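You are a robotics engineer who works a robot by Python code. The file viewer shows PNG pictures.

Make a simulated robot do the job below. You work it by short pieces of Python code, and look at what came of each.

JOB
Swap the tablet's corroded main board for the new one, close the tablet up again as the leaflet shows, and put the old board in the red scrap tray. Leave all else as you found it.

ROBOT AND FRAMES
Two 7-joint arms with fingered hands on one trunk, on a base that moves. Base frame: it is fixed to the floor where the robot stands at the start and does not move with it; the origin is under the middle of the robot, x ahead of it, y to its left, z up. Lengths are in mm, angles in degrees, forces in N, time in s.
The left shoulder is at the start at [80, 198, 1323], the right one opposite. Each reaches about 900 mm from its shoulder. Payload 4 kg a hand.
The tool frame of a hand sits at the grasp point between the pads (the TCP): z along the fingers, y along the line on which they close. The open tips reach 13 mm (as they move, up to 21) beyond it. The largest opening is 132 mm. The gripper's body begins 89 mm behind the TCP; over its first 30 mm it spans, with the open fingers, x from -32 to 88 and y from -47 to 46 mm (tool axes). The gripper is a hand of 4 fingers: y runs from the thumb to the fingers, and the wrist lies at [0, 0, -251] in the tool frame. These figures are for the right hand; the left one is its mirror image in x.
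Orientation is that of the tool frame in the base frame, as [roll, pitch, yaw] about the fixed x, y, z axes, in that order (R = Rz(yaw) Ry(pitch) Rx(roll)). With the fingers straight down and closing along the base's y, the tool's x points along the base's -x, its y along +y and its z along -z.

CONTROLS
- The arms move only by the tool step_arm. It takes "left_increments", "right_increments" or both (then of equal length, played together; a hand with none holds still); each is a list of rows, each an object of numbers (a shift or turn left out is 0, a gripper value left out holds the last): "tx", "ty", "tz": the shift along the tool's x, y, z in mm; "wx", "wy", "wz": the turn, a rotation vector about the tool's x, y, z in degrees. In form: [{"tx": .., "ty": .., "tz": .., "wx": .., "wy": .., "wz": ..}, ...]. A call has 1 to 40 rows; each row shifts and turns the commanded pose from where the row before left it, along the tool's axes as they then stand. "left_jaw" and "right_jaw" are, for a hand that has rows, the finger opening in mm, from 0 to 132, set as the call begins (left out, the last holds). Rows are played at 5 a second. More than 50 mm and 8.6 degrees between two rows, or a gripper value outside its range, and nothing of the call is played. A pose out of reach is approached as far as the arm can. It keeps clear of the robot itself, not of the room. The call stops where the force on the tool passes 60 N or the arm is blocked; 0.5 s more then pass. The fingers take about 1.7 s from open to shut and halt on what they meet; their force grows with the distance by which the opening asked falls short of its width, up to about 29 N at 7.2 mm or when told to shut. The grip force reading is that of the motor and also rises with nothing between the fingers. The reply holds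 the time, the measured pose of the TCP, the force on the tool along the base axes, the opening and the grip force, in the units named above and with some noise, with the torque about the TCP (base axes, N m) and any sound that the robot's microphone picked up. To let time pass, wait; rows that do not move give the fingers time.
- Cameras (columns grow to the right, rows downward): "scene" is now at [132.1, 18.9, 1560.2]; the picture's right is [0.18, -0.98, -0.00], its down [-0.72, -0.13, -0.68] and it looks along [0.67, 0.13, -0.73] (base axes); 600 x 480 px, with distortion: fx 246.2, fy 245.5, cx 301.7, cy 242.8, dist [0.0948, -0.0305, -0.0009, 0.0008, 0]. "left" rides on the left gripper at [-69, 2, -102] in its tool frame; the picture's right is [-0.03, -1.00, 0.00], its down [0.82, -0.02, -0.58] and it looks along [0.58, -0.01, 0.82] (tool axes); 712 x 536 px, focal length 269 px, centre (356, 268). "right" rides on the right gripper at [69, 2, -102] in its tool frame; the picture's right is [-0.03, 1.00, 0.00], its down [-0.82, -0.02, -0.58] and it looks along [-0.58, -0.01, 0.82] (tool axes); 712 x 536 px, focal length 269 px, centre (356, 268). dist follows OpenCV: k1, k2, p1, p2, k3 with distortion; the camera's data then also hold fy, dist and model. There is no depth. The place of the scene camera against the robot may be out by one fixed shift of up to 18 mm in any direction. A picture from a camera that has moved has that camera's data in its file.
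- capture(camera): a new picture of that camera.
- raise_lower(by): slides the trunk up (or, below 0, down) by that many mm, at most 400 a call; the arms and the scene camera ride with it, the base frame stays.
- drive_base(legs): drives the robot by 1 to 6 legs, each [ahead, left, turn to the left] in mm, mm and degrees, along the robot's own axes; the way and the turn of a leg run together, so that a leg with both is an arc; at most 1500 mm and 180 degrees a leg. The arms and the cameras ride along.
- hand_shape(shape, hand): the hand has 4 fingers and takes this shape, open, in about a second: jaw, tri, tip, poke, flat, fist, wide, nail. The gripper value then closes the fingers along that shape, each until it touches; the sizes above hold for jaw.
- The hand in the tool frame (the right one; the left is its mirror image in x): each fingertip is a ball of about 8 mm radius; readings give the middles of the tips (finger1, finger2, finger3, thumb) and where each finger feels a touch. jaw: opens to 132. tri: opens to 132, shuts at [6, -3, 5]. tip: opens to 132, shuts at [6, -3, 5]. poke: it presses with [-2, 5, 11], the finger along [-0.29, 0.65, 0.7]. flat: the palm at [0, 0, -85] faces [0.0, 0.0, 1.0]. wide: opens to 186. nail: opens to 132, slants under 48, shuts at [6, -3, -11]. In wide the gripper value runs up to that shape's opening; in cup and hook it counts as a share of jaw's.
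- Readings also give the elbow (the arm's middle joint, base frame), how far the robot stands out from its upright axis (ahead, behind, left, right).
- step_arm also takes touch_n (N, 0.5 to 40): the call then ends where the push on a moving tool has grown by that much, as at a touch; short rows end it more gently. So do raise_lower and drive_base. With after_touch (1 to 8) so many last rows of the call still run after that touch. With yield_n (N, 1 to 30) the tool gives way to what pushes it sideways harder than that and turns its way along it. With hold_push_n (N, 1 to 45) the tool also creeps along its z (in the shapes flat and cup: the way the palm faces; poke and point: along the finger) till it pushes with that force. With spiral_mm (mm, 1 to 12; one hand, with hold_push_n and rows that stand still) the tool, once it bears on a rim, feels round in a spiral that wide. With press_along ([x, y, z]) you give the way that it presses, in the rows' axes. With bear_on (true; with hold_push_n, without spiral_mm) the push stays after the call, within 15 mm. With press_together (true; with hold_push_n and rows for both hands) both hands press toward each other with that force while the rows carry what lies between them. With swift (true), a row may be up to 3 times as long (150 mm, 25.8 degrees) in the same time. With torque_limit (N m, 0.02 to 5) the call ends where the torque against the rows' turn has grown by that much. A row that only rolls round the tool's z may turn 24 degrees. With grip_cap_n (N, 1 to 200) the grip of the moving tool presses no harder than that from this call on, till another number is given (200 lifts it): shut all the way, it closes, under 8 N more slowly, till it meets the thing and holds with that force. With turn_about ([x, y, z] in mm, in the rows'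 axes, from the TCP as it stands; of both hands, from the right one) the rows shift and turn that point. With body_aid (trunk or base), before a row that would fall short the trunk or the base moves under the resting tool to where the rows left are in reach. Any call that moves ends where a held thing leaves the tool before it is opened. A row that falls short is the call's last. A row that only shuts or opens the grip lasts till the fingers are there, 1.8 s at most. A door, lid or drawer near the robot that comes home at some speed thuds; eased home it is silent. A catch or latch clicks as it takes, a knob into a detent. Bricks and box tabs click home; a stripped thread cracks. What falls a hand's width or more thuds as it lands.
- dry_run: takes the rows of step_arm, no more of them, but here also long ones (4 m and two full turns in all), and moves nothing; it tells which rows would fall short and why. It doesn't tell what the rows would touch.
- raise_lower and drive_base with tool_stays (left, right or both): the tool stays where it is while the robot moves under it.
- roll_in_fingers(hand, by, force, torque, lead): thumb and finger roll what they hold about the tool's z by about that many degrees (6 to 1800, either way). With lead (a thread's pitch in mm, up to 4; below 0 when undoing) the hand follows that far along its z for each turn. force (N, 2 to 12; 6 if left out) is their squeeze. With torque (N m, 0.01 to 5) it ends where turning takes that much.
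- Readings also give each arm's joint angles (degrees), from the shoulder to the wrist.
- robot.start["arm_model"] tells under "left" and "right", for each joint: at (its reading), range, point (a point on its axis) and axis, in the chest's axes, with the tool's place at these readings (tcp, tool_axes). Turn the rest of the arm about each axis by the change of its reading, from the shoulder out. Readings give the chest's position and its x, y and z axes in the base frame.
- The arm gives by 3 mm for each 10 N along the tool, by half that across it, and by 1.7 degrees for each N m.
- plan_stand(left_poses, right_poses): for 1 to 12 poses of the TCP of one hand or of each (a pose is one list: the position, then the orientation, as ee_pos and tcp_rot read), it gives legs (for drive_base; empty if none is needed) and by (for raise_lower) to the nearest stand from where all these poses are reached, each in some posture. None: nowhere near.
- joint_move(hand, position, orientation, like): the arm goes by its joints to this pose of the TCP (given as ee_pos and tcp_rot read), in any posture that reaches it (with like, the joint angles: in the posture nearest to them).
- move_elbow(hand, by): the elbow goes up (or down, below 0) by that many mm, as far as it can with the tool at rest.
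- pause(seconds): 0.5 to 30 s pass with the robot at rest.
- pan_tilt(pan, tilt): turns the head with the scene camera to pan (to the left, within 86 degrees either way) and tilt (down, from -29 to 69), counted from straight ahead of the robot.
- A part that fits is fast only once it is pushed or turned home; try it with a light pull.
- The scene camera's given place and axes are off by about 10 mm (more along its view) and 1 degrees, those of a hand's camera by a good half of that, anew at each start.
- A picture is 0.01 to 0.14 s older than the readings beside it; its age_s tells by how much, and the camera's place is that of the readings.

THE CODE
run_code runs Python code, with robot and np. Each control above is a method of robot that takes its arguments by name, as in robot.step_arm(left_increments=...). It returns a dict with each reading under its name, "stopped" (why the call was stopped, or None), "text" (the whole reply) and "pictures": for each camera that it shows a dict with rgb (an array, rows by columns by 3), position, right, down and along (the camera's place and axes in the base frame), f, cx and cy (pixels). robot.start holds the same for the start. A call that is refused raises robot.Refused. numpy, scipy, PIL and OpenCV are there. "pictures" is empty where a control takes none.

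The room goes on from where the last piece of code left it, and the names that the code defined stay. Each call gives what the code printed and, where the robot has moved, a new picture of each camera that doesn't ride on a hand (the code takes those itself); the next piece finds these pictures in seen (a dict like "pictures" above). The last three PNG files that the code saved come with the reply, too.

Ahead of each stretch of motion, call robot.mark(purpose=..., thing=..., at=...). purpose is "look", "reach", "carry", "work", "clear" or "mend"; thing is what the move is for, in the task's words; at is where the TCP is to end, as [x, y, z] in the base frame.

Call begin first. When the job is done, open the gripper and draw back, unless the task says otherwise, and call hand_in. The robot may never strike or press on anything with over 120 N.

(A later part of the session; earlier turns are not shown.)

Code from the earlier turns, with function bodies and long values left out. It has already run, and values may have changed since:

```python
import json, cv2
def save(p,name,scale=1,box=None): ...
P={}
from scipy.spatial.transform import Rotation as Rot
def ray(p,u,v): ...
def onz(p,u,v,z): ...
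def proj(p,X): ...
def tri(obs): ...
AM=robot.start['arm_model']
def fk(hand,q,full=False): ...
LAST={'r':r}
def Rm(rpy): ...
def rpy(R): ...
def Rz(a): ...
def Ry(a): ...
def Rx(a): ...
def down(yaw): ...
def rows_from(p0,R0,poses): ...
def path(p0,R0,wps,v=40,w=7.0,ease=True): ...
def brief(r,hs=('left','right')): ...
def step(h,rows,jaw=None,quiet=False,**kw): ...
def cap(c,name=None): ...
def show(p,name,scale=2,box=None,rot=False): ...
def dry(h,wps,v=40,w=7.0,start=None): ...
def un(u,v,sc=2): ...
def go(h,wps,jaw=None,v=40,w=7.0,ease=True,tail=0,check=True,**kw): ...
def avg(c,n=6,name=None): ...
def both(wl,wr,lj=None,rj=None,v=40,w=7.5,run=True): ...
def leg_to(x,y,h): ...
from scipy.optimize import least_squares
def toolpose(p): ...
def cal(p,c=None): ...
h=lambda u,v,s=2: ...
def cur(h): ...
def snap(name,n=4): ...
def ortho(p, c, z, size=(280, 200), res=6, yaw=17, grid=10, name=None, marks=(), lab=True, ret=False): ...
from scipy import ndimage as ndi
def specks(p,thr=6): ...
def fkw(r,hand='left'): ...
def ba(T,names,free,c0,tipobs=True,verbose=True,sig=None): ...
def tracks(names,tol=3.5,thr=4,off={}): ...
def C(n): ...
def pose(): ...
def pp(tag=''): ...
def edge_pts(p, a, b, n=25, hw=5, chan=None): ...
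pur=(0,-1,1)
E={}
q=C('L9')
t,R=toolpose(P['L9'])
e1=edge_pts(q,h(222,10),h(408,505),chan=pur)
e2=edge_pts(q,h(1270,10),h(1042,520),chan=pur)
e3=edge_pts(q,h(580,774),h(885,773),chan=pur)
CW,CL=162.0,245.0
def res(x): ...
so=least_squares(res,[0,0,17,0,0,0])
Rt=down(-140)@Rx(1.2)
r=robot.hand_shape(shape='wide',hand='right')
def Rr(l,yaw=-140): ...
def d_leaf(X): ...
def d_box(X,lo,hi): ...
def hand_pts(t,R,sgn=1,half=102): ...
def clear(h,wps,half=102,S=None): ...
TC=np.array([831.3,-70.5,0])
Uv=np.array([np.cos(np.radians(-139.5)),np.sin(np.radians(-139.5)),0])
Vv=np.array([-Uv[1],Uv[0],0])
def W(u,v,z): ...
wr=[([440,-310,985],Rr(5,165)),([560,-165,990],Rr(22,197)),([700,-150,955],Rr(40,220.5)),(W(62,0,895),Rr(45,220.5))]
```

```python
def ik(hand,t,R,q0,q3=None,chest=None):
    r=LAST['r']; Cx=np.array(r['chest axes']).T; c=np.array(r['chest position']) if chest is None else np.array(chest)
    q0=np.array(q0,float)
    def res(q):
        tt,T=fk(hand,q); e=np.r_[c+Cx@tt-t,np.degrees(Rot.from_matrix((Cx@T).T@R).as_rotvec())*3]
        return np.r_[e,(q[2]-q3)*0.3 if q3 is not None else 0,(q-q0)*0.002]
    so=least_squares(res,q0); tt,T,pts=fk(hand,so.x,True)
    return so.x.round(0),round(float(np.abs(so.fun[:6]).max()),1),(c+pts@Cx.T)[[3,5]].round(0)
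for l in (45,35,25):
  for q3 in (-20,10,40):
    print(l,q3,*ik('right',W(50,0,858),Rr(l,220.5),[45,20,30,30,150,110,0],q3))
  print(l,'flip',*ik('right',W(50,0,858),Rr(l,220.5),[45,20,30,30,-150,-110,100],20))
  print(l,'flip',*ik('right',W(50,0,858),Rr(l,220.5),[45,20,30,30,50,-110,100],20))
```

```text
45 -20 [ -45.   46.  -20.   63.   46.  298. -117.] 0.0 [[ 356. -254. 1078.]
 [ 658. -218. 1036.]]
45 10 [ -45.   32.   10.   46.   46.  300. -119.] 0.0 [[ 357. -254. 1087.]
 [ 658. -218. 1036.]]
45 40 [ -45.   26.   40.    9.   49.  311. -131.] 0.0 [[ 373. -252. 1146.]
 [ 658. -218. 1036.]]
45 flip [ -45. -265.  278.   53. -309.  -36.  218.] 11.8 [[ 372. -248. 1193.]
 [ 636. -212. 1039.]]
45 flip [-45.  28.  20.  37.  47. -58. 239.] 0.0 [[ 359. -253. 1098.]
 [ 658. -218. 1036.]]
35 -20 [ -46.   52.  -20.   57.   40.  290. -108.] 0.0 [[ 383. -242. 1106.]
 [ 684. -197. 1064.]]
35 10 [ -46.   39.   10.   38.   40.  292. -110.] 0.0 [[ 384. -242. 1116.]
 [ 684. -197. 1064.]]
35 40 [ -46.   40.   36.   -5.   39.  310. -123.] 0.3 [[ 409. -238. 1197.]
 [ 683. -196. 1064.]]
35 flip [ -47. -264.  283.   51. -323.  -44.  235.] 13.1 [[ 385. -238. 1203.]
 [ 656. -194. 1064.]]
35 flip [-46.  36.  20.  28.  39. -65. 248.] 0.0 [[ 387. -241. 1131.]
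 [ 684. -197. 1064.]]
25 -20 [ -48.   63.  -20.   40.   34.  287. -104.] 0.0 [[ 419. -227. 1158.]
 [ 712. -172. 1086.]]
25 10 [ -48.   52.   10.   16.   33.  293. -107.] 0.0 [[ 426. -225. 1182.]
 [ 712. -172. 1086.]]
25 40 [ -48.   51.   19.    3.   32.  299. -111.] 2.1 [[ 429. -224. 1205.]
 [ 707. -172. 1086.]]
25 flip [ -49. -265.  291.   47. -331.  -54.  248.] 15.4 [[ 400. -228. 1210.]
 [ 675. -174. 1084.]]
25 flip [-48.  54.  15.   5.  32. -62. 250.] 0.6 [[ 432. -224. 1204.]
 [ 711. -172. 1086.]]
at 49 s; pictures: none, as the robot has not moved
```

```python
def ikb(hand,t,R,q0,q3=None,chest=None):
    r=LAST['r']; Cx=np.array(r['chest axes']).T; c=np.array(r['chest position']) if chest is None else np.array(chest)
    q0=np.array(q0,float); rg=np.array(AM[hand]['range'],float)
    def res(q):
        tt,T=fk(hand,q); e=np.r_[c+Cx@tt-t,np.degrees(Rot.from_matrix((Cx@T).T@R).as_rotvec())*3]
        return np.r_[e,(q[2]-q3)*0.1 if q3 is not None else 0,(q-q0)*0.002]
    so=least_squares(res,q0,bounds=(rg[:,0],rg[:,1])); return so.x,float(np.abs(so.fun[:6]).max())
def seg_d(X,a,b):
    k=np.clip((X-a)@(b-a)/((b-a)@(b-a)),0,1); return np.linalg.norm(X-a-k*(b-a))
r=LAST['r']; _,_,LP=fkw(r,'left'); ltcp=np.array(r['left_ee_pos'])
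def jsim(q0,q1):
    Cx=np.array(r['chest axes']).T; c=np.array(r['chest position']); out=[]
    t0=c+Cx@fk('right',q0)[0]; t1=c+Cx@fk('right',q1)[0]
    for k in np.linspace(0,1,13):
        t,T,pts=fk('right',np.array(q0)*(1-k)+np.array(q1)*k,True); t=c+Cx@t; T=Cx@T; pts=c+pts@Cx.T
        hp=hand_pts(t,T)+[(pts[3]*(1-j)+pts[5]*j,55) for j in (0,.33,.66)]
        out.append(np.r_[t,seg_d(t,t0,t1),min(d_leaf(X)-r_ for X,r_ in hp),min(d_box(X,(495,-115,840),(635,8,925))-r_ for X,r_ in hp),min(min(seg_d(X,LP[3],LP[5]),seg_d(X,LP[5],ltcp))-r_-55 for X,r_ in hp)])
    print(np.array(out).round(0))
q0=r['right_joint angles']
for t,l,yw in [([640,-210,1060],60,205),([690,-175,990],52,215)]:
    q1,e=ikb('right',np.array(t,float),Rr(l,yw),[-40,0,50,50,47,-58,-120],60); print(q1.round(0),e); jsim(q0,q1)
```

```text
[-34. -30.  60.  91.  50. -79. -94.] 6.45511547645583e-05
[[ 384. -474.  980.    0.  112.  273.  342.]
 [ 363. -548.  993.   79.  144.  348.  350.]
 [ 361. -614. 1038.  153.  185.  355.  343.]
 [ 382. -657. 1106.  222.  213.  347.  335.]
 [ 422. -670. 1183.  285.  193.  340.  323.]
 [ 476. -648. 1255.  338.  176.  332.  312.]
 [ 537. -593. 1309.  371.  158.  322.  301.]
 [ 595. -515. 1335.  369.  137.  311.  289.]
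 [ 643. -425. 1327.  330.  111.  301.  273.]
 [ 673. -338. 1287.  262.   72.  291.  207.]
 [ 682. -268. 1221.  176.   30.  244.  157.]
 [ 670. -223. 1141.   87.   11.  190.   59.]
 [ 640. -210. 1060.    0.    7.  116.   36.]]
[ -37.  -16.   60.   66.   53.  -79. -105.] 4.311859520743765e-05
[[ 384. -474.  980.    0.  112.  273.  342.]
 [ 366. -548.  989.   77.  140.  346.  349.]
 [ 371. -614. 1028.  149.  177.  351.  340.]
 [ 400. -660. 1088.  215.  183.  341.  331.]
 [ 452. -675. 1157.  276.  143.  330.  318.]
 [ 519. -654. 1220.  330.  117.  319.  304.]
 [ 593. -600. 1266.  370.   94.  305.  290.]
 [ 661. -519. 1283.  375.   74.  290.  275.]
 [ 714. -424. 1268.  343.   57.  275.  247.]
 [ 745. -329. 1223.  277.   36.  260.  169.]
 [ 750. -249. 1153.  189.   12.  192.   95.]
 [ 729. -196. 1071.   92.   19.  141.    9.]
 [ 690. -175.  990.    0.   36.   48.   47.]]
at 49 s; pictures: none, as the robot has not moved
```

```python
def wp_w(Wp,l,az,roll=0):
    R=down(az+180)@Ry(-l)@Rz(roll); return (np.array(Wp,float)+251*R[:,2],R)
cands={}
for nm,lmax,az1,az2 in [('a',100,-12,25),('b',110,-12,25),('c',120,-12,25),('d',105,-5,20),('e',115,0,20),('f',125,0,20)]:
    wps=[wp_w((410,-370,1190),35,-32),wp_w((420,-260,1150),80,az1),wp_w((420,-235,1140),lmax,(az1+az2)/2),wp_w((440,-230,1135),85,az2),wp_w((580,-215,1100),52,36)]
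    cands[nm]=wps
    print(nm,dry('right',wps,v=48,w=8.3)); print(clear('right',wps,half=50).min(1))
```

```text
a (23, 'right hand would fall short: row 15, 16, 17, 18, 19, 20, 21, 22, 23 (row 15: joint 5 at its end (1 is at the shoulder); short by 7.0 mm and 2.0 degrees; another posture of the arm reaches the last pose; with body_aid the robot looks for a place from which the rows are in reach)')
[ -8.  33. 124.]
b (25, 'right hand would fall short: row 17, 18, 19, 20, 21, 22, 23, 24, 25 (row 17: joint 3 at its end (1 is at the shoulder); short by 6.0 mm and 2.0 degrees; another posture of the arm reaches the last pose; with body_aid the robot looks for a place from which the rows are in reach)')
[ -9.  33. 124.]
c (27, 'right hand would fall short: row 20, 21, 22, 23, 24, 25, 26, 27 (row 20: joint 3, 7 at its end (1 is at the shoulder); short by 19.0 mm and 4.0 degrees; another posture of the arm reaches the last pose; with body_aid the robot looks for a place from which the rows are in reach)')
[ -8.  33. 124.]
d (23, 'right hand would fall short: row 16, 17, 18, 19, 20, 21, 22, 23 (row 16: joint 3 at its end (1 is at the shoulder); short by 17.0 mm and 5.0 degrees; another posture of the arm reaches the last pose; with body_aid the robot looks for a place from which the rows are in reach)')
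[ -9.  33. 124.]
e (26, 'right hand would fall short: row 16, 18, 19, 20, 21, 22, 23, 24, 25, 26 (row 16: joint 5 at its end (1 is at the shoulder); short by 30.0 mm and 8.0 degrees; another posture of the arm reaches the last pose; with body_aid the robot looks for a place from which the rows are in reach)')
[ -7.  33. 124.]
f (28, 'right hand would fall short: row 16, 21, 22, 23, 24, 25, 26, 27, 28 (row 16: joint 5 at its end (1 is at the shoulder); short by 29.0 mm and 6.0 degrees; another posture of the arm reaches the last pose; with body_aid the robot looks for a place from which the rows are in reach)')
[ -7.  33. 124.]
at 49 s; pictures: scene
```

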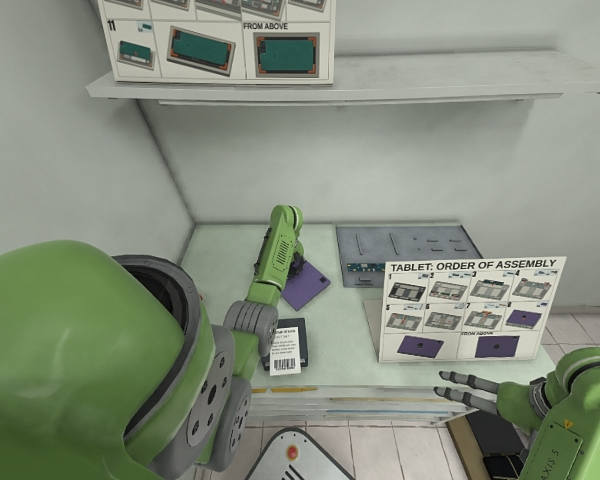

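```python
for A in [wp_w((420,-300,1215),98,-24),wp_w((430,-290,1215),105,-18),wp_w((440,-280,1200),95,-15)]:
    wps=[wp_w((395,-410,1235),45,-34),A]
    print(A[0],dry('right',wps,v=48,w=8.3),clear('right',wps,half=102).min(1))
    qA,e=ikb('right',*A,[-35,-35,85,70,120,60,0],85); print(qA.round(0),e)
    B=wp_w((530,-215,1130),58,27); qB,e=ikb('right',*B,[-40,0,50,50,47,-58,-120],70); print(B[0],qB.round(0),e)
    jsim(qA,qB)
```

```text
[ 647.07 -401.1  1249.93] (14, 'every row is in reach') [ 27. 277. 262.]
[-34. -49.  85.  82. 124.  31. 124.] 0.0005558639072008741
[ 719.66 -118.36  996.99] [-47. -19.  70.  53.  35. -56. -98.] 8.908367287254498e-05
[[ 647. -401. 1250.    0.  100.  292.  226.]
 [ 658. -382. 1267.   28.   84.  280.  211.]
 [ 668. -354. 1279.   56.   68.  269.  201.]
 [ 680. -321. 1283.   82.   67.  258.  194.]
 [ 691. -283. 1279.  104.   67.  247.  184.]
 [ 701. -245. 1265.  120.   81.  236.  140.]
 [ 710. -207. 1243.  129.   95.  225.   63.]
 [ 718. -173. 1212.  128.   91.  199.    7.]
 [ 723. -144. 1174.  119.   91.  154.   -6.]
 [ 726. -124. 1131.  100.   93.  117.   18.]
 [ 727. -112. 1086.   72.   97.  105.   -8.]
 [ 724. -110. 1040.   39.   96.   77.  -58.]
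 [ 720. -118.  997.    0.   93.   57.   -2.]]
[ 660.58 -364.92 1279.96] (15, 'every row is in reach') [ 29. 277. 262.]
[-36. -47.  85.  79. 120.  22. 132.] 0.0008444849095576315
[ 719.66 -118.36  996.99] [-47. -19.  70.  53.  35. -56. -98.] 8.908367287254498e-05
[[ 661. -365. 1280.    0.   96.  285.  207.]
 [ 669. -342. 1290.   25.  104.  274.  186.]
 [ 678. -314. 1294.   49.   82.  263.  168.]
 [ 687. -281. 1291.   72.   76.  253.  173.]
 [ 696. -247. 1280.   92.   73.  242.  167.]
 [ 704. -213. 1262.  106.   83.  232.  123.]
 [ 712. -181. 1236.  113.  101.  223.   46.]
 [ 718. -153. 1203.  113.   98.  190.  -11.]
 [ 723. -131. 1166.  104.   97.  145.  -11.]
 [ 725. -115. 1124.   88.   98.  110.   12.]
 [ 725. -108. 1081.   64.  100.  100.  -13.]
 [ 724. -109. 1038.   35.   97.   76.  -55.]
 [ 720. -118.  997.    0.   93.   57.   -2.]]
[ 681.52 -344.72 1221.88] (14, 'every row is in reach') [ 20. 265. 262.]
[-38. -46.  85.  75. 134.  28. 118.] 0.0005111184930502291
[ 719.66 -118.36  996.99] [-47. -19.  70.  53.  35. -56. -98.] 8.908367287254498e-05
[[ 682. -345. 1222.    0.   67.  265.  157.]
 [ 688. -331. 1241.   24.   72.  256.  149.]
 [ 694. -310. 1256.   50.   51.  247.  145.]
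 [ 700. -281. 1263.   76.   50.  238.  159.]
 [ 705. -248. 1262.   98.   58.  230.  156.]
 [ 711. -213. 1252.  116.   73.  221.  116.]
 [ 716. -179. 1232.  126.   99.  213.   43.]
 [ 720. -149. 1204.  127.  100.  191.  -16.]
 [ 723. -124. 1168.  119.  101.  145.  -20.]
 [ 725. -108. 1127.  101.  103.  111.    8.]
 [ 725. -101. 1083.   74.  102.   98.  -11.]
 [ 723. -105. 1038.   40.   98.   75.  -53.]
 [ 720. -118.  997.    0.   93.   57.   -2.]]
at 49 s; pictures: scene
```

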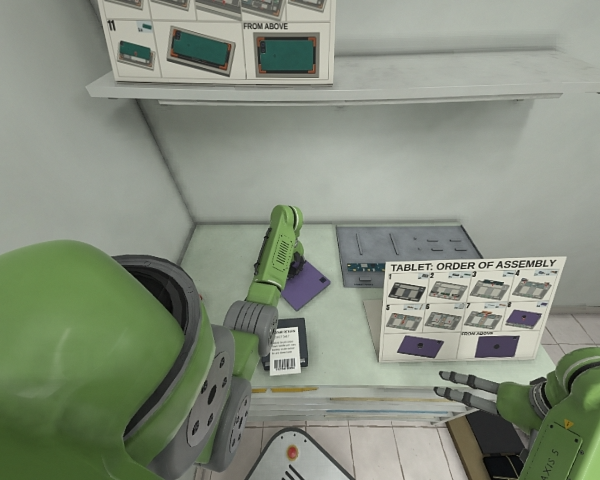

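```python
_hp=hand_pts
def jsim(q0,q1,half=30):
    Cx=np.array(r['chest axes']).T; c=np.array(r['chest position']); out=[]
    t0=c+Cx@fk('right',q0)[0]; t1=c+Cx@fk('right',q1)[0]
    for k in np.linspace(0,1,13):
        t,T,pts=fk('right',np.array(q0)*(1-k)+np.array(q1)*k,True); t=c+Cx@t; T=Cx@T; pts=c+pts@Cx.T
        hp=hand_pts(t,T,1,half)+[(pts[3]*(1-j)+pts[5]*j,55) for j in (0,.33,.66)]
        out.append(np.r_[t,seg_d(t,t0,t1),min(d_leaf(X)-r_ for X,r_ in hp),min(d_box(X,(495,-115,840),(635,8,925))-r_ for X,r_ in hp),min(min(seg_d(X,LP[3],LP[5]),seg_d(X,LP[5],ltcp))-r_-55 for X,r_ in hp)])
    print(np.array(out).round(0))
for roll in (100,-100):
    A=wp_w((415,-300,1220),100,-22,roll)
    wpsA=[wp_w((390,-410,1240),48,-34,roll*0.45),A]
    print(A[0],dry('right',wpsA,v=48,w=8.3),clear('right',wpsA,half=70).min(1))
    qA,e=ikb('right',*A,[-35,-35,85,70,120,40,0],85); print(qA.round(0),e)
    B=wp_w((470,-240,1160),58,12); qB,e=ikb('right',*B,[-40,0,50,50,47,-58,-120],70); print(B[0],qB.round(0),e)
    jsim(qA,qB)
```

```text
[ 644.19 -392.6  1263.59] (18, 'right hand would fall short: row 16, 17, 18 (row 16: joint 7 at its end (1 is at the shoulder); short by 6.0 mm and 1.0 degrees; another posture of the arm reaches the last pose; with body_aid the robot looks for a place from which the rows are in reach)') [ 52. 297. 290.]
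[ -34.  -50.   85.   83.  126.   29. -137.] 0.000677980451192035
[ 678.21 -195.74 1026.99] [-45. -32.  70.  74.  23. -63. -79.] 0.00015874647562730664
[[ 644. -393. 1264.    0.  108.  297.  229.]
 [ 647. -374. 1288.   30.  120.  290.  222.]
 [ 650. -347. 1305.   62.  128.  282.  207.]
 [ 654. -313. 1312.   92.  131.  274.  186.]
 [ 659. -277. 1310.  119.  129.  267.  162.]
 [ 665. -240. 1296.  139.  124.  259.  136.]
 [ 670. -206. 1272.  149.  116.  248.  111.]
 [ 676. -179. 1238.  149.  107.  217.   90.]
 [ 681. -160. 1198.  137.   96.  186.   71.]
 [ 684. -152. 1153.  115.   86.  158.   38.]
 [ 685. -156. 1107.   83.   74.  135.   33.]
 [ 683. -170. 1064.   44.   60.  122.   45.]
 [ 678. -196. 1027.    0.   39.  100.   63.]]
[ 644.19 -392.6  1263.59] (20, 'every row is in reach') [ 43. 297. 278.]
[-34. -50.  85.  83. 126.  29.  23.] 9.412493500662271e-05
[ 678.21 -195.74 1026.99] [-45. -32.  70.  74.  23. -63. -79.] 0.00015874647562730664
[[ 644. -393. 1264.    0.  105.  297.  229.]
 [ 647. -374. 1288.   30.  120.  290.  222.]
 [ 650. -347. 1305.   62.  138.  282.  215.]
 [ 654. -313. 1312.   92.  148.  274.  207.]
 [ 659. -277. 1310.  119.  144.  267.  191.]
 [ 665. -240. 1296.  139.  138.  259.  160.]
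 [ 670. -206. 1272.  149.  130.  252.  126.]
 [ 676. -179. 1238.  149.  117.  244.   95.]
 [ 681. -160. 1198.  137.  101.  211.   67.]
 [ 684. -152. 1153.  115.   86.  179.   52.]
 [ 685. -155. 1107.   83.   72.  139.   31.]
 [ 683. -170. 1064.   44.   58.  117.   45.]
 [ 678. -196. 1027.    0.   39.  100.   63.]]
at 49 s; pictures: scene
```

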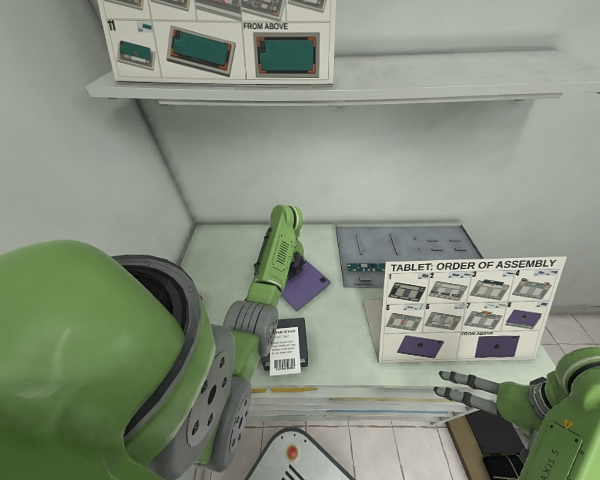

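```python
robot.mark(purpose="reach",thing="tablet's frame",at=[678,-196,1027])
r=go('right',wpsA,jaw=50,v=48,w=8.3); print(r['right_fingertips'],r['chest position']); brief(r,('left',))
qB,e=ikb('right',*B,[-40,0,50,50,47,-58,-120],min(80,r['right_joint angles'][2])); print(qB.round(0),e)
_,_,LP=fkw(r,'left'); jsim(r['right_joint angles'],qB,35)
```

```text
right pos [645.0, -392.7, 1265.7] rot [-80.0, -9.7, -113.8] F [0.6, -0.5, 0.0] T [-0.01, -0.01, 0.02] w 49.7 gf 0.1 q [-33.8, -23.6, 49.1, 108.8, 138.6, 43.8, 0.0] elbow [169.4, -281.1, 1032.5]
t 53.8 stopped None ["right joints allow a turn about the tool's z of: [180.0, -200.0]"]
[[17.6, 32.7, 5.4], [-18.2, 32.5, 5.2], [-18.0, -33.5, 5.6], [16.9, -33.5, 5.1]] [192.1, -74.8, 1324.1]
left pos [832.3, -71.7, 864.4] rot [-178.9, -0.1, -140.0] F [-0.3, -1.2, -3.1] T [-0.12, 0.05, 0.02] w 10.6 gf 13.8 q [25.5, 0.3, 53.0, 49.5, 135.4, 127.4, -82.8] elbow [528.0, -0.9, 1085.6]
t 53.8 stopped None ["right joints allow a turn about the tool's z of: [180.0, -200.0]"]
[-44. -20.  49.  91.  26. -74. -75.] 0.00013282566908683578
[[ 643. -392. 1265.    0.  104.  281.  233.]
 [ 637. -390. 1299.   35.  130.  275.  226.]
 [ 632. -372. 1329.   69.  160.  269.  218.]
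 [ 629. -341. 1350.  101.  174.  264.  211.]
 [ 631. -301. 1359.  132.  175.  258.  204.]
 [ 636. -256. 1353.  161.  171.  252.  196.]
 [ 646. -213. 1331.  181.  163.  246.  166.]
 [ 657. -175. 1295.  186.  150.  240.  122.]
 [ 669. -149. 1247.  176.  129.  234.   87.]
 [ 679. -137. 1191.  150.  107.  198.   55.]
 [ 685. -141. 1132.  110.   84.  149.   25.]
 [ 685. -161. 1076.   58.   64.  119.   36.]
 [ 678. -196. 1027.    0.   36.   97.   61.]]
at 54 s; pictures: scene
```

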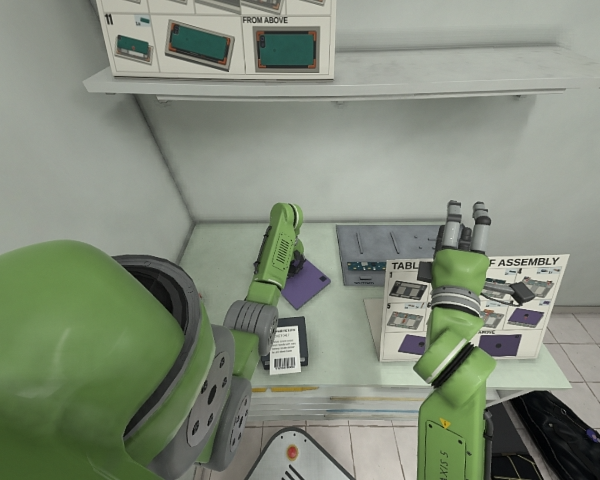

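```python
qB,e=ikb('right',*B,[-40,0,50,50,47,-58,-120],65); print(qB.round(0),e); jsim(r['right_joint angles'],qB,35)
r=robot.joint_move(hand='right',position=B[0].tolist(),orientation=rpy(B[1]).tolist(),like=qB.tolist()); LAST['r']=r; brief(r); print(r['chest position'])
p=avg('right',3,'R2'); show(p,'a.png',2,rot=True)
```

```text
[-44. -29.  65.  79.  24. -67. -77.] 0.0001481038470774618
[[ 643. -392. 1265.    0.  104.  281.  233.]
 [ 638. -391. 1296.   32.  127.  276.  226.]
 [ 635. -375. 1324.   62.  155.  270.  218.]
 [ 634. -346. 1343.   92.  169.  265.  211.]
 [ 638. -308. 1351.  121.  169.  260.  203.]
 [ 645. -266. 1346.  149.  164.  254.  196.]
 [ 655. -224. 1325.  169.  155.  249.  166.]
 [ 666. -187. 1291.  175.  142.  244.  124.]
 [ 677. -160. 1245.  167.  120.  238.   90.]
 [ 685. -146. 1190.  143.   99.  199.   58.]
 [ 689. -147. 1132.  106.   79.  150.   29.]
 [ 687. -164. 1076.   56.   61.  120.   38.]
 [ 678. -196. 1027.    0.   36.   97.   61.]]
left pos [832.5, -71.4, 864.4] rot [-178.9, -0.1, -140.0] F [0.8, 1.0, -3.8] T [-0.04, -0.01, 0.01] w 10.6 gf 13.7 q [25.4, 1.1, 49.8, 50.7, 136.5, 125.5, -81.7] elbow [528.3, 2.1, 1091.9]
right pos [677.6, -195.7, 1026.4] rot [-179.7, 58.0, -167.6] F [-1.0, -0.1, 0.8] T [0.01, 0.0, -0.03] w 49.7 gf 0.0 q [-44.6, -25.9, 57.9, 83.4, 23.6, -67.4, -77.3] elbow [176.5, -275.9, 1062.9]
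t 56.8 stopped None []
[191.8, -73.9, 1336.5]
at 57 s; pictures: scene, a.png
```

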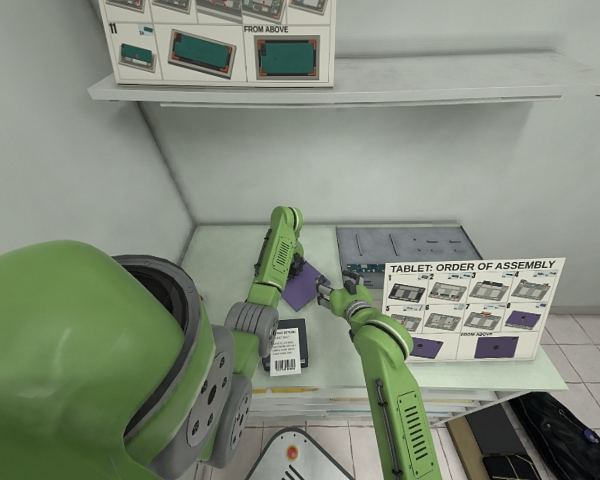

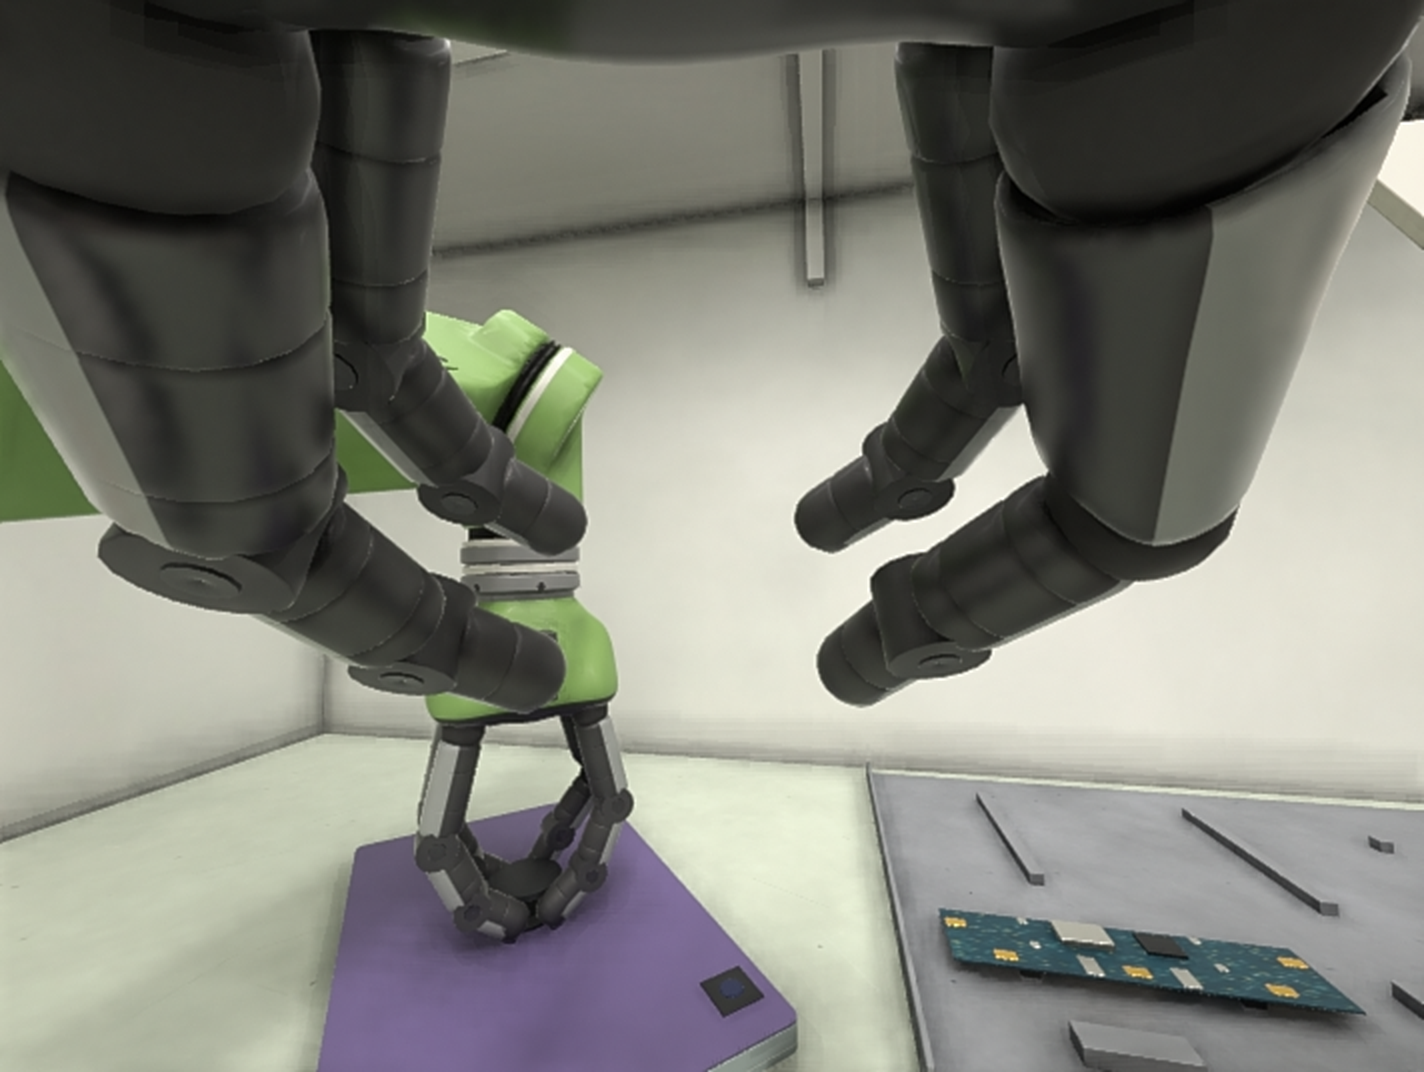

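```python
wr=[([740,-150,945],Rr(50,212)),(W(62,0,885),Rr(45,220.5))]
print(clear('right',wr,half=95,S=np.array([135,-279,1332.])))
print(dry('right',wr+[(W(50,0,858),None)],v=25))
b=rows_from(*cur('right'),path(*cur('right'),wr,25,6)); a=[{'tz':0.6}]*3+[{}]*(len(b)-3)
robot.mark(purpose="reach",thing="tablet's frame",at=W(62,0,885).tolist())
t=robot.dry_run(right_increments=b)['text']
if 'every row' in t:
    r=robot.step_arm(left_increments=a,right_increments=b,right_jaw=176); LAST['r']=r; brief(r); print(r['right_fingertips'],r['left_mean force'] if 'left_mean force' in r else '')
    p=avg('right',3,'R3'); show(p,'a.png',2,rot=True)
    p=snap('L11'); show(p,'b.png',2)
```

```text
[[ 18.  45.  53.  38.  18.  17.  22.]
 [ 73.  56.  37.  29.  24.  35.  42.]
 [161. 135. 102.  73.  55.  51.  54.]]
(11, 'every row is in reach')
left pos [831.7, -71.3, 864.3] rot [-178.9, -0.1, -140.0] F [-1.9, -0.8, 1.7] T [-0.12, 0.03, 0.01] w 10.2 gf 14.2 q [25.5, 0.9, 50.4, 51.6, 135.4, 127.5, -82.8] elbow [524.7, -3.9, 1083.0]
right pos [783.9, -111.7, 883.3] rot [179.7, 45.1, -139.8] F [0.8, 0.3, 0.0] T [0.0, -0.03, 0.04] w 176.3 gf 0.1 q [-43.6, 20.5, 30.5, 39.9, 47.1, -64.6, -116.3] elbow [342.8, -257.5, 1090.8]
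t 59.8 stopped None ["left joints allow a turn about the tool's z of: [100.0, -260.0]", "right joints allow a turn about the tool's z of: [300.0, -60.0]"]
[[17.9, 95.7, -9.2], [-17.7, 97.0, -8.9], [-17.4, -96.6, -9.4], [17.9, -96.0, -10.9]]
at 60 s; pictures: scene, a.png, b.png
```

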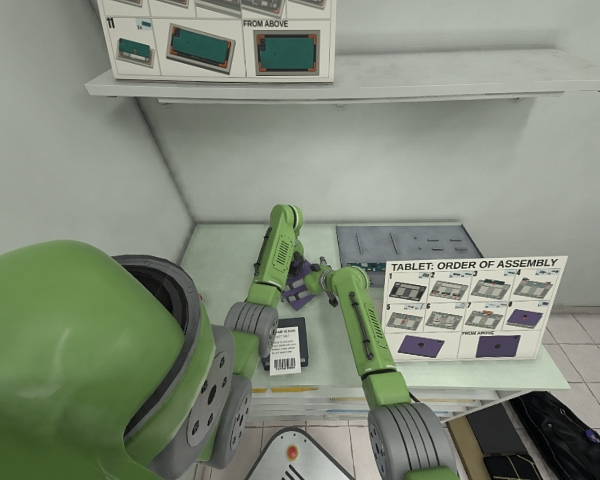

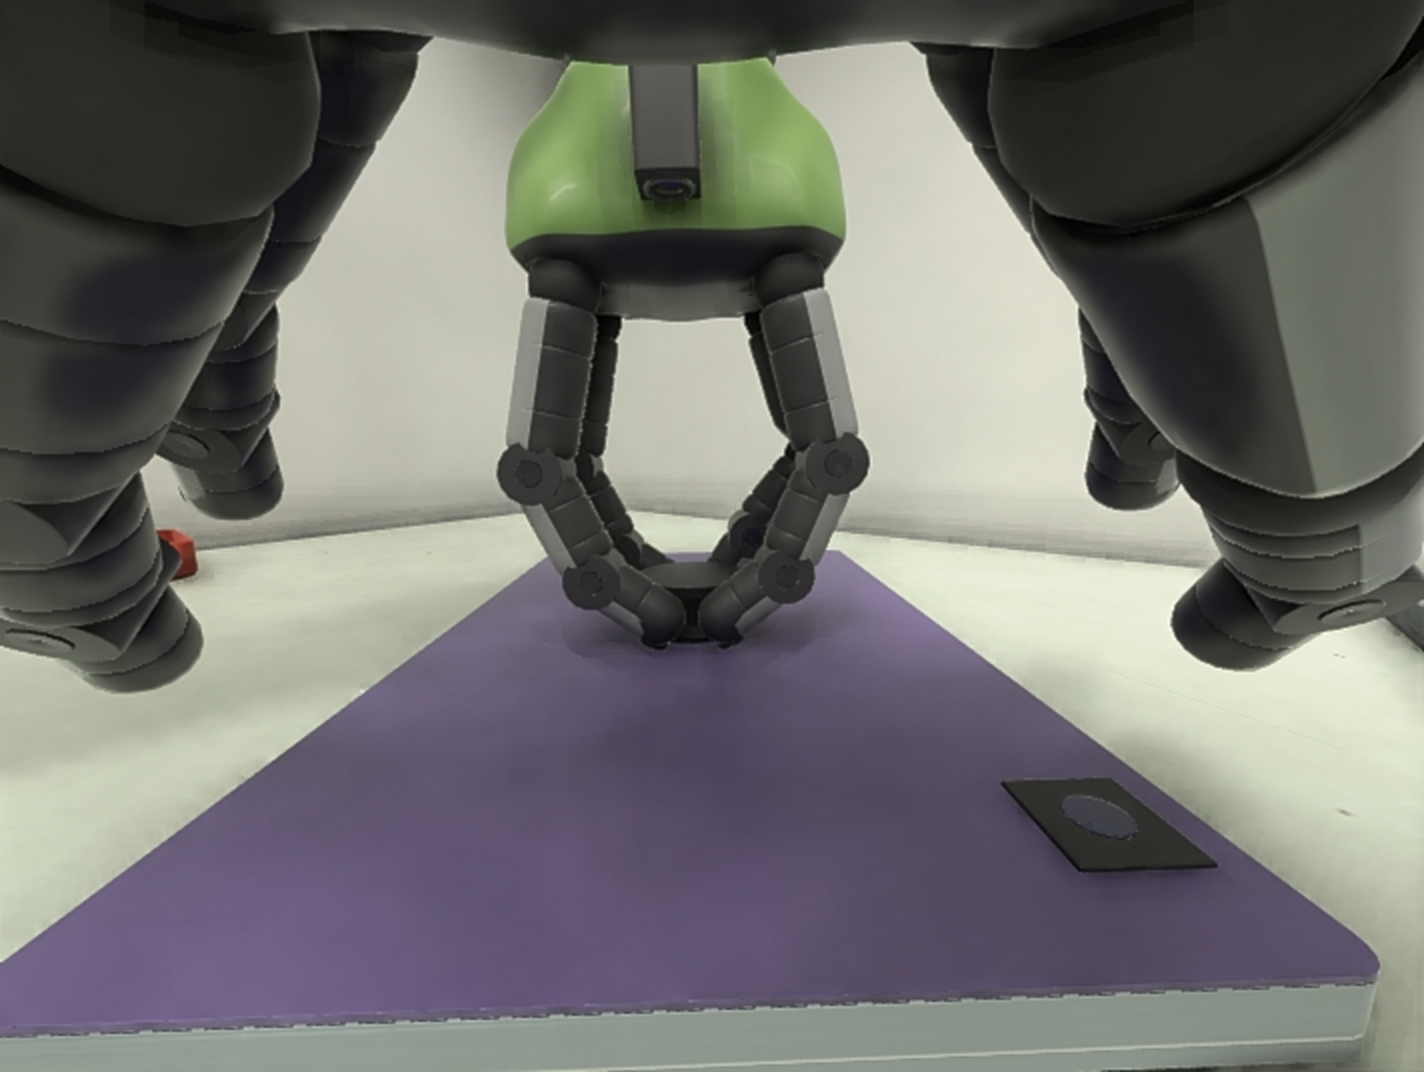

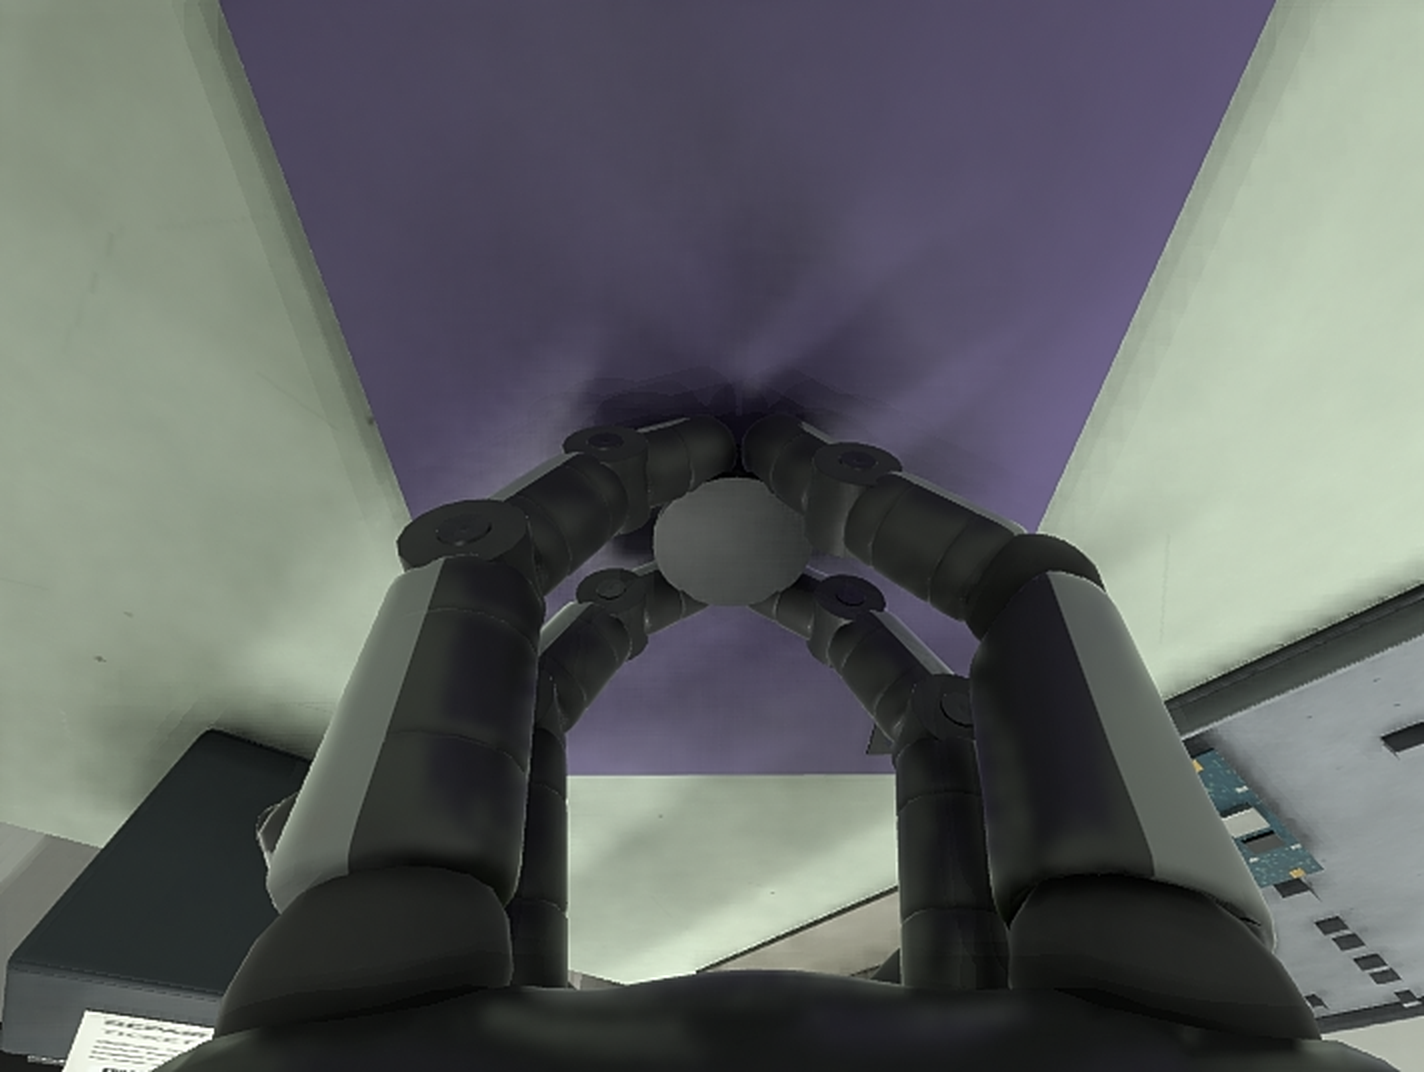

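```python
def wrow(h,d,n=1,R=None):
    R=cur(h)[1] if R is None else R; t=R.T@np.array(d,float)/n
    return [dict(tx=float(t[0]),ty=float(t[1]),tz=float(t[2]))]*n
robot.mark(purpose="reach",thing="tablet's frame",at=W(50,0,857).tolist())
p0,R0=cur('right'); R0=Rr(45,220.5)
rows=rows_from(*cur('right'),path(*cur('right'),[(W(50,0,861),R0)],8,6))+wrow('right',[0,0,-12],12,R0)+wrow('right',[0,0,3],1,R0)
r=step('right',rows,touch_n=3,after_touch=1); print(r['right_fingertips'],r.get('right_touch'))
p=avg('right',3,'R4'); show(p,'a.png',2,rot=True)
```

```text
right pos [795.0, -103.5, 852.1] rot [179.6, 45.0, -139.8] F [0.2, -1.3, 1.6] T [-0.06, -0.03, 0.01] w 176.3 gf 0.1 q [-44.6, 27.7, 22.3, 34.1, 46.8, -57.0, -122.0] elbow [359.9, -252.1, 1096.9]
t 64.2 stopped stopped in row 18 (right hand): the force on the tool changed by as much as was asked; the commanded pose now lies on the row's line, as far along as the tool got ["right joints allow a turn about the tool's z of: [300.0, -50.0]", "stopped in row 18 (right hand): the force on the tool changed by as much as was asked; the commanded pose now lies on the row's line, as far along as the tool got"]
[[18.0, 98.7, -9.2], [-17.7, 97.0, -8.9], [-17.4, -96.6, -9.4], [17.6, -95.2, -10.5]] [[23.9, 97.7, -4.7], None, None, [22.9, -98.7, -5.7]]
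at 64 s; pictures: scene, a.png
```

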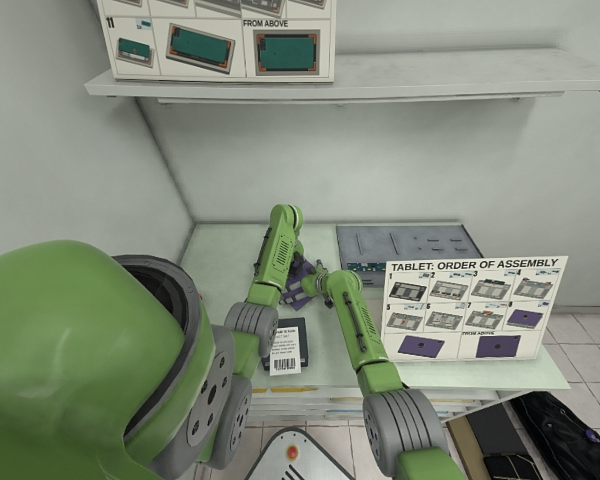

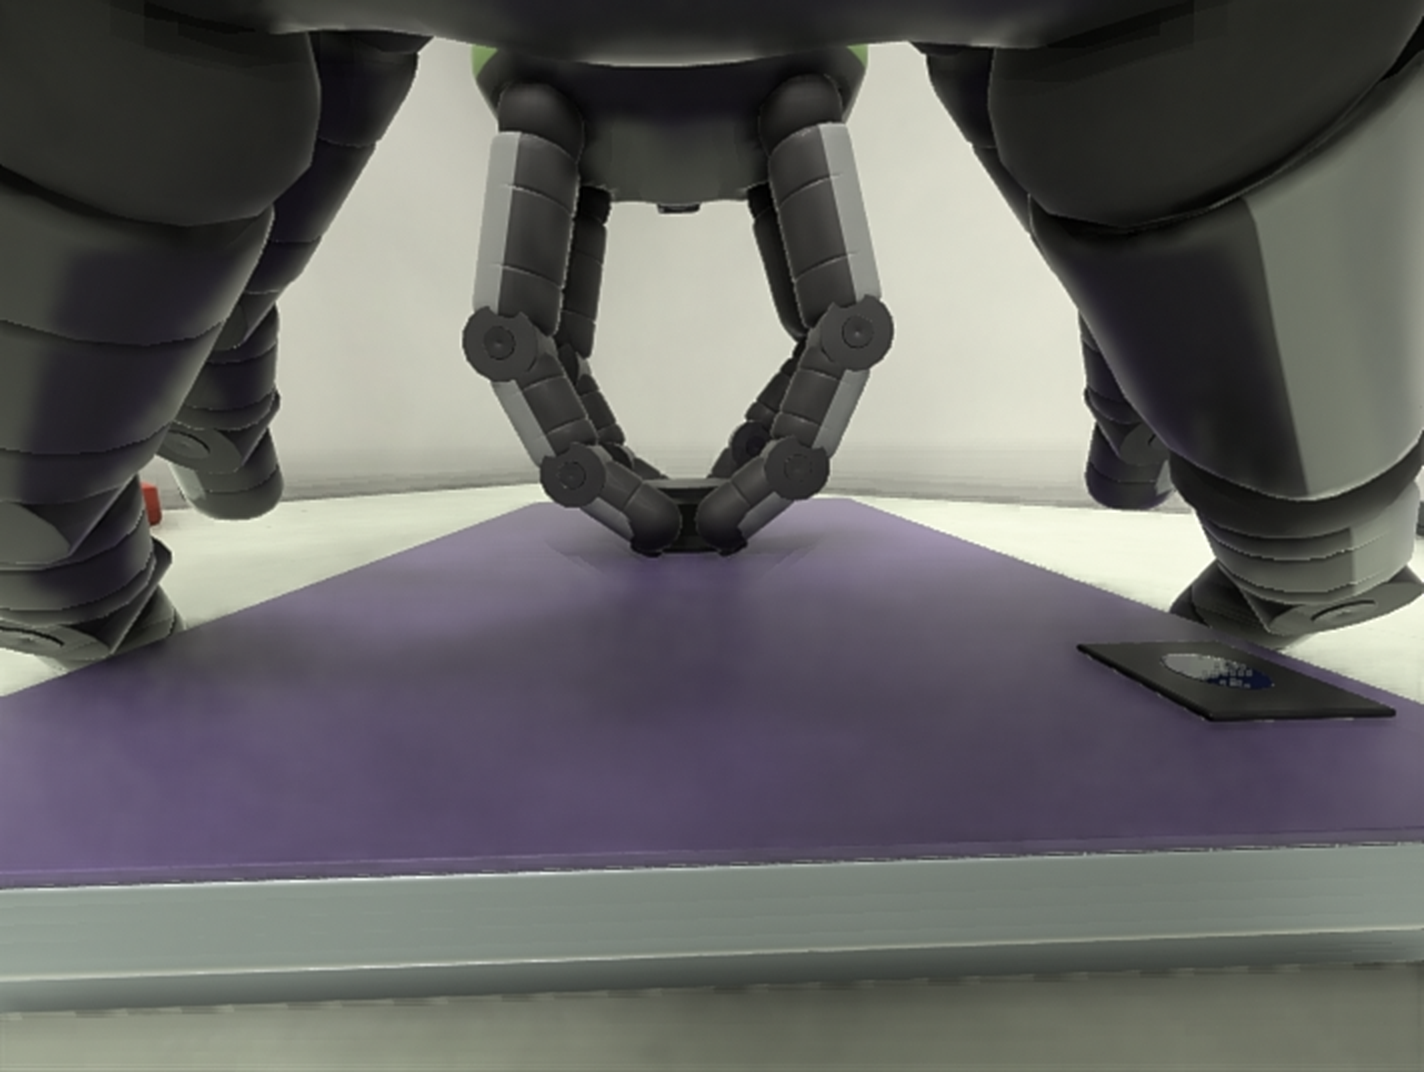

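```python
robot.mark(purpose="work",thing="tablet's frame",at=W(50,0,855).tolist())
r=step('right',wrow('right',[0,0,3.0],2)+[{}]*5,jaw=150); print(r['right_fingertips'],r.get('right_touch'),r['right_mean force'],r.get('left_mean force')); brief(r,('left',))
p=avg('right',3,'R5'); show(p,'a.png',2,rot=True)
p=avg('scene',3,'S5'); show(p,'b.png',8,(250,230,390,340))
```

```text
right pos [795.7, -101.1, 856.7] rot [-179.8, 45.1, -139.5] F [1.0, 0.0, 2.7] T [-0.05, 0.06, 0.0] w 155.0 gf 4.1 q [-44.7, 27.0, 23.2, 34.7, 46.3, -57.5, -121.2] elbow [357.8, -247.6, 1101.4]
t 66.1 stopped None ["right joints allow a turn about the tool's z of: [300.0, -50.0]"]
[[18.4, 88.9, -5.1], [-18.1, 80.6, 0.7], [-18.1, -81.5, 0.7], [18.2, -88.5, -4.8]] [[20.4, 81.2, -11.2], None, None, [19.4, -81.6, -10.2]] [-0.27, -0.81, 4.03] [-0.7, -0.02, -2.99]
left pos [829.4, -71.8, 863.8] rot [-178.9, -0.1, -140.0] F [-1.9, -0.5, -1.2] T [-0.09, 0.04, -0.03] w 10.2 gf 13.8 q [25.5, 0.8, 50.6, 51.6, 135.3, 127.6, -82.9] elbow [524.7, -3.9, 1083.0]
t 66.1 stopped None ["right joints allow a turn about the tool's z of: [300.0, -50.0]"]
at 66 s; pictures: scene, a.png, b.png
```

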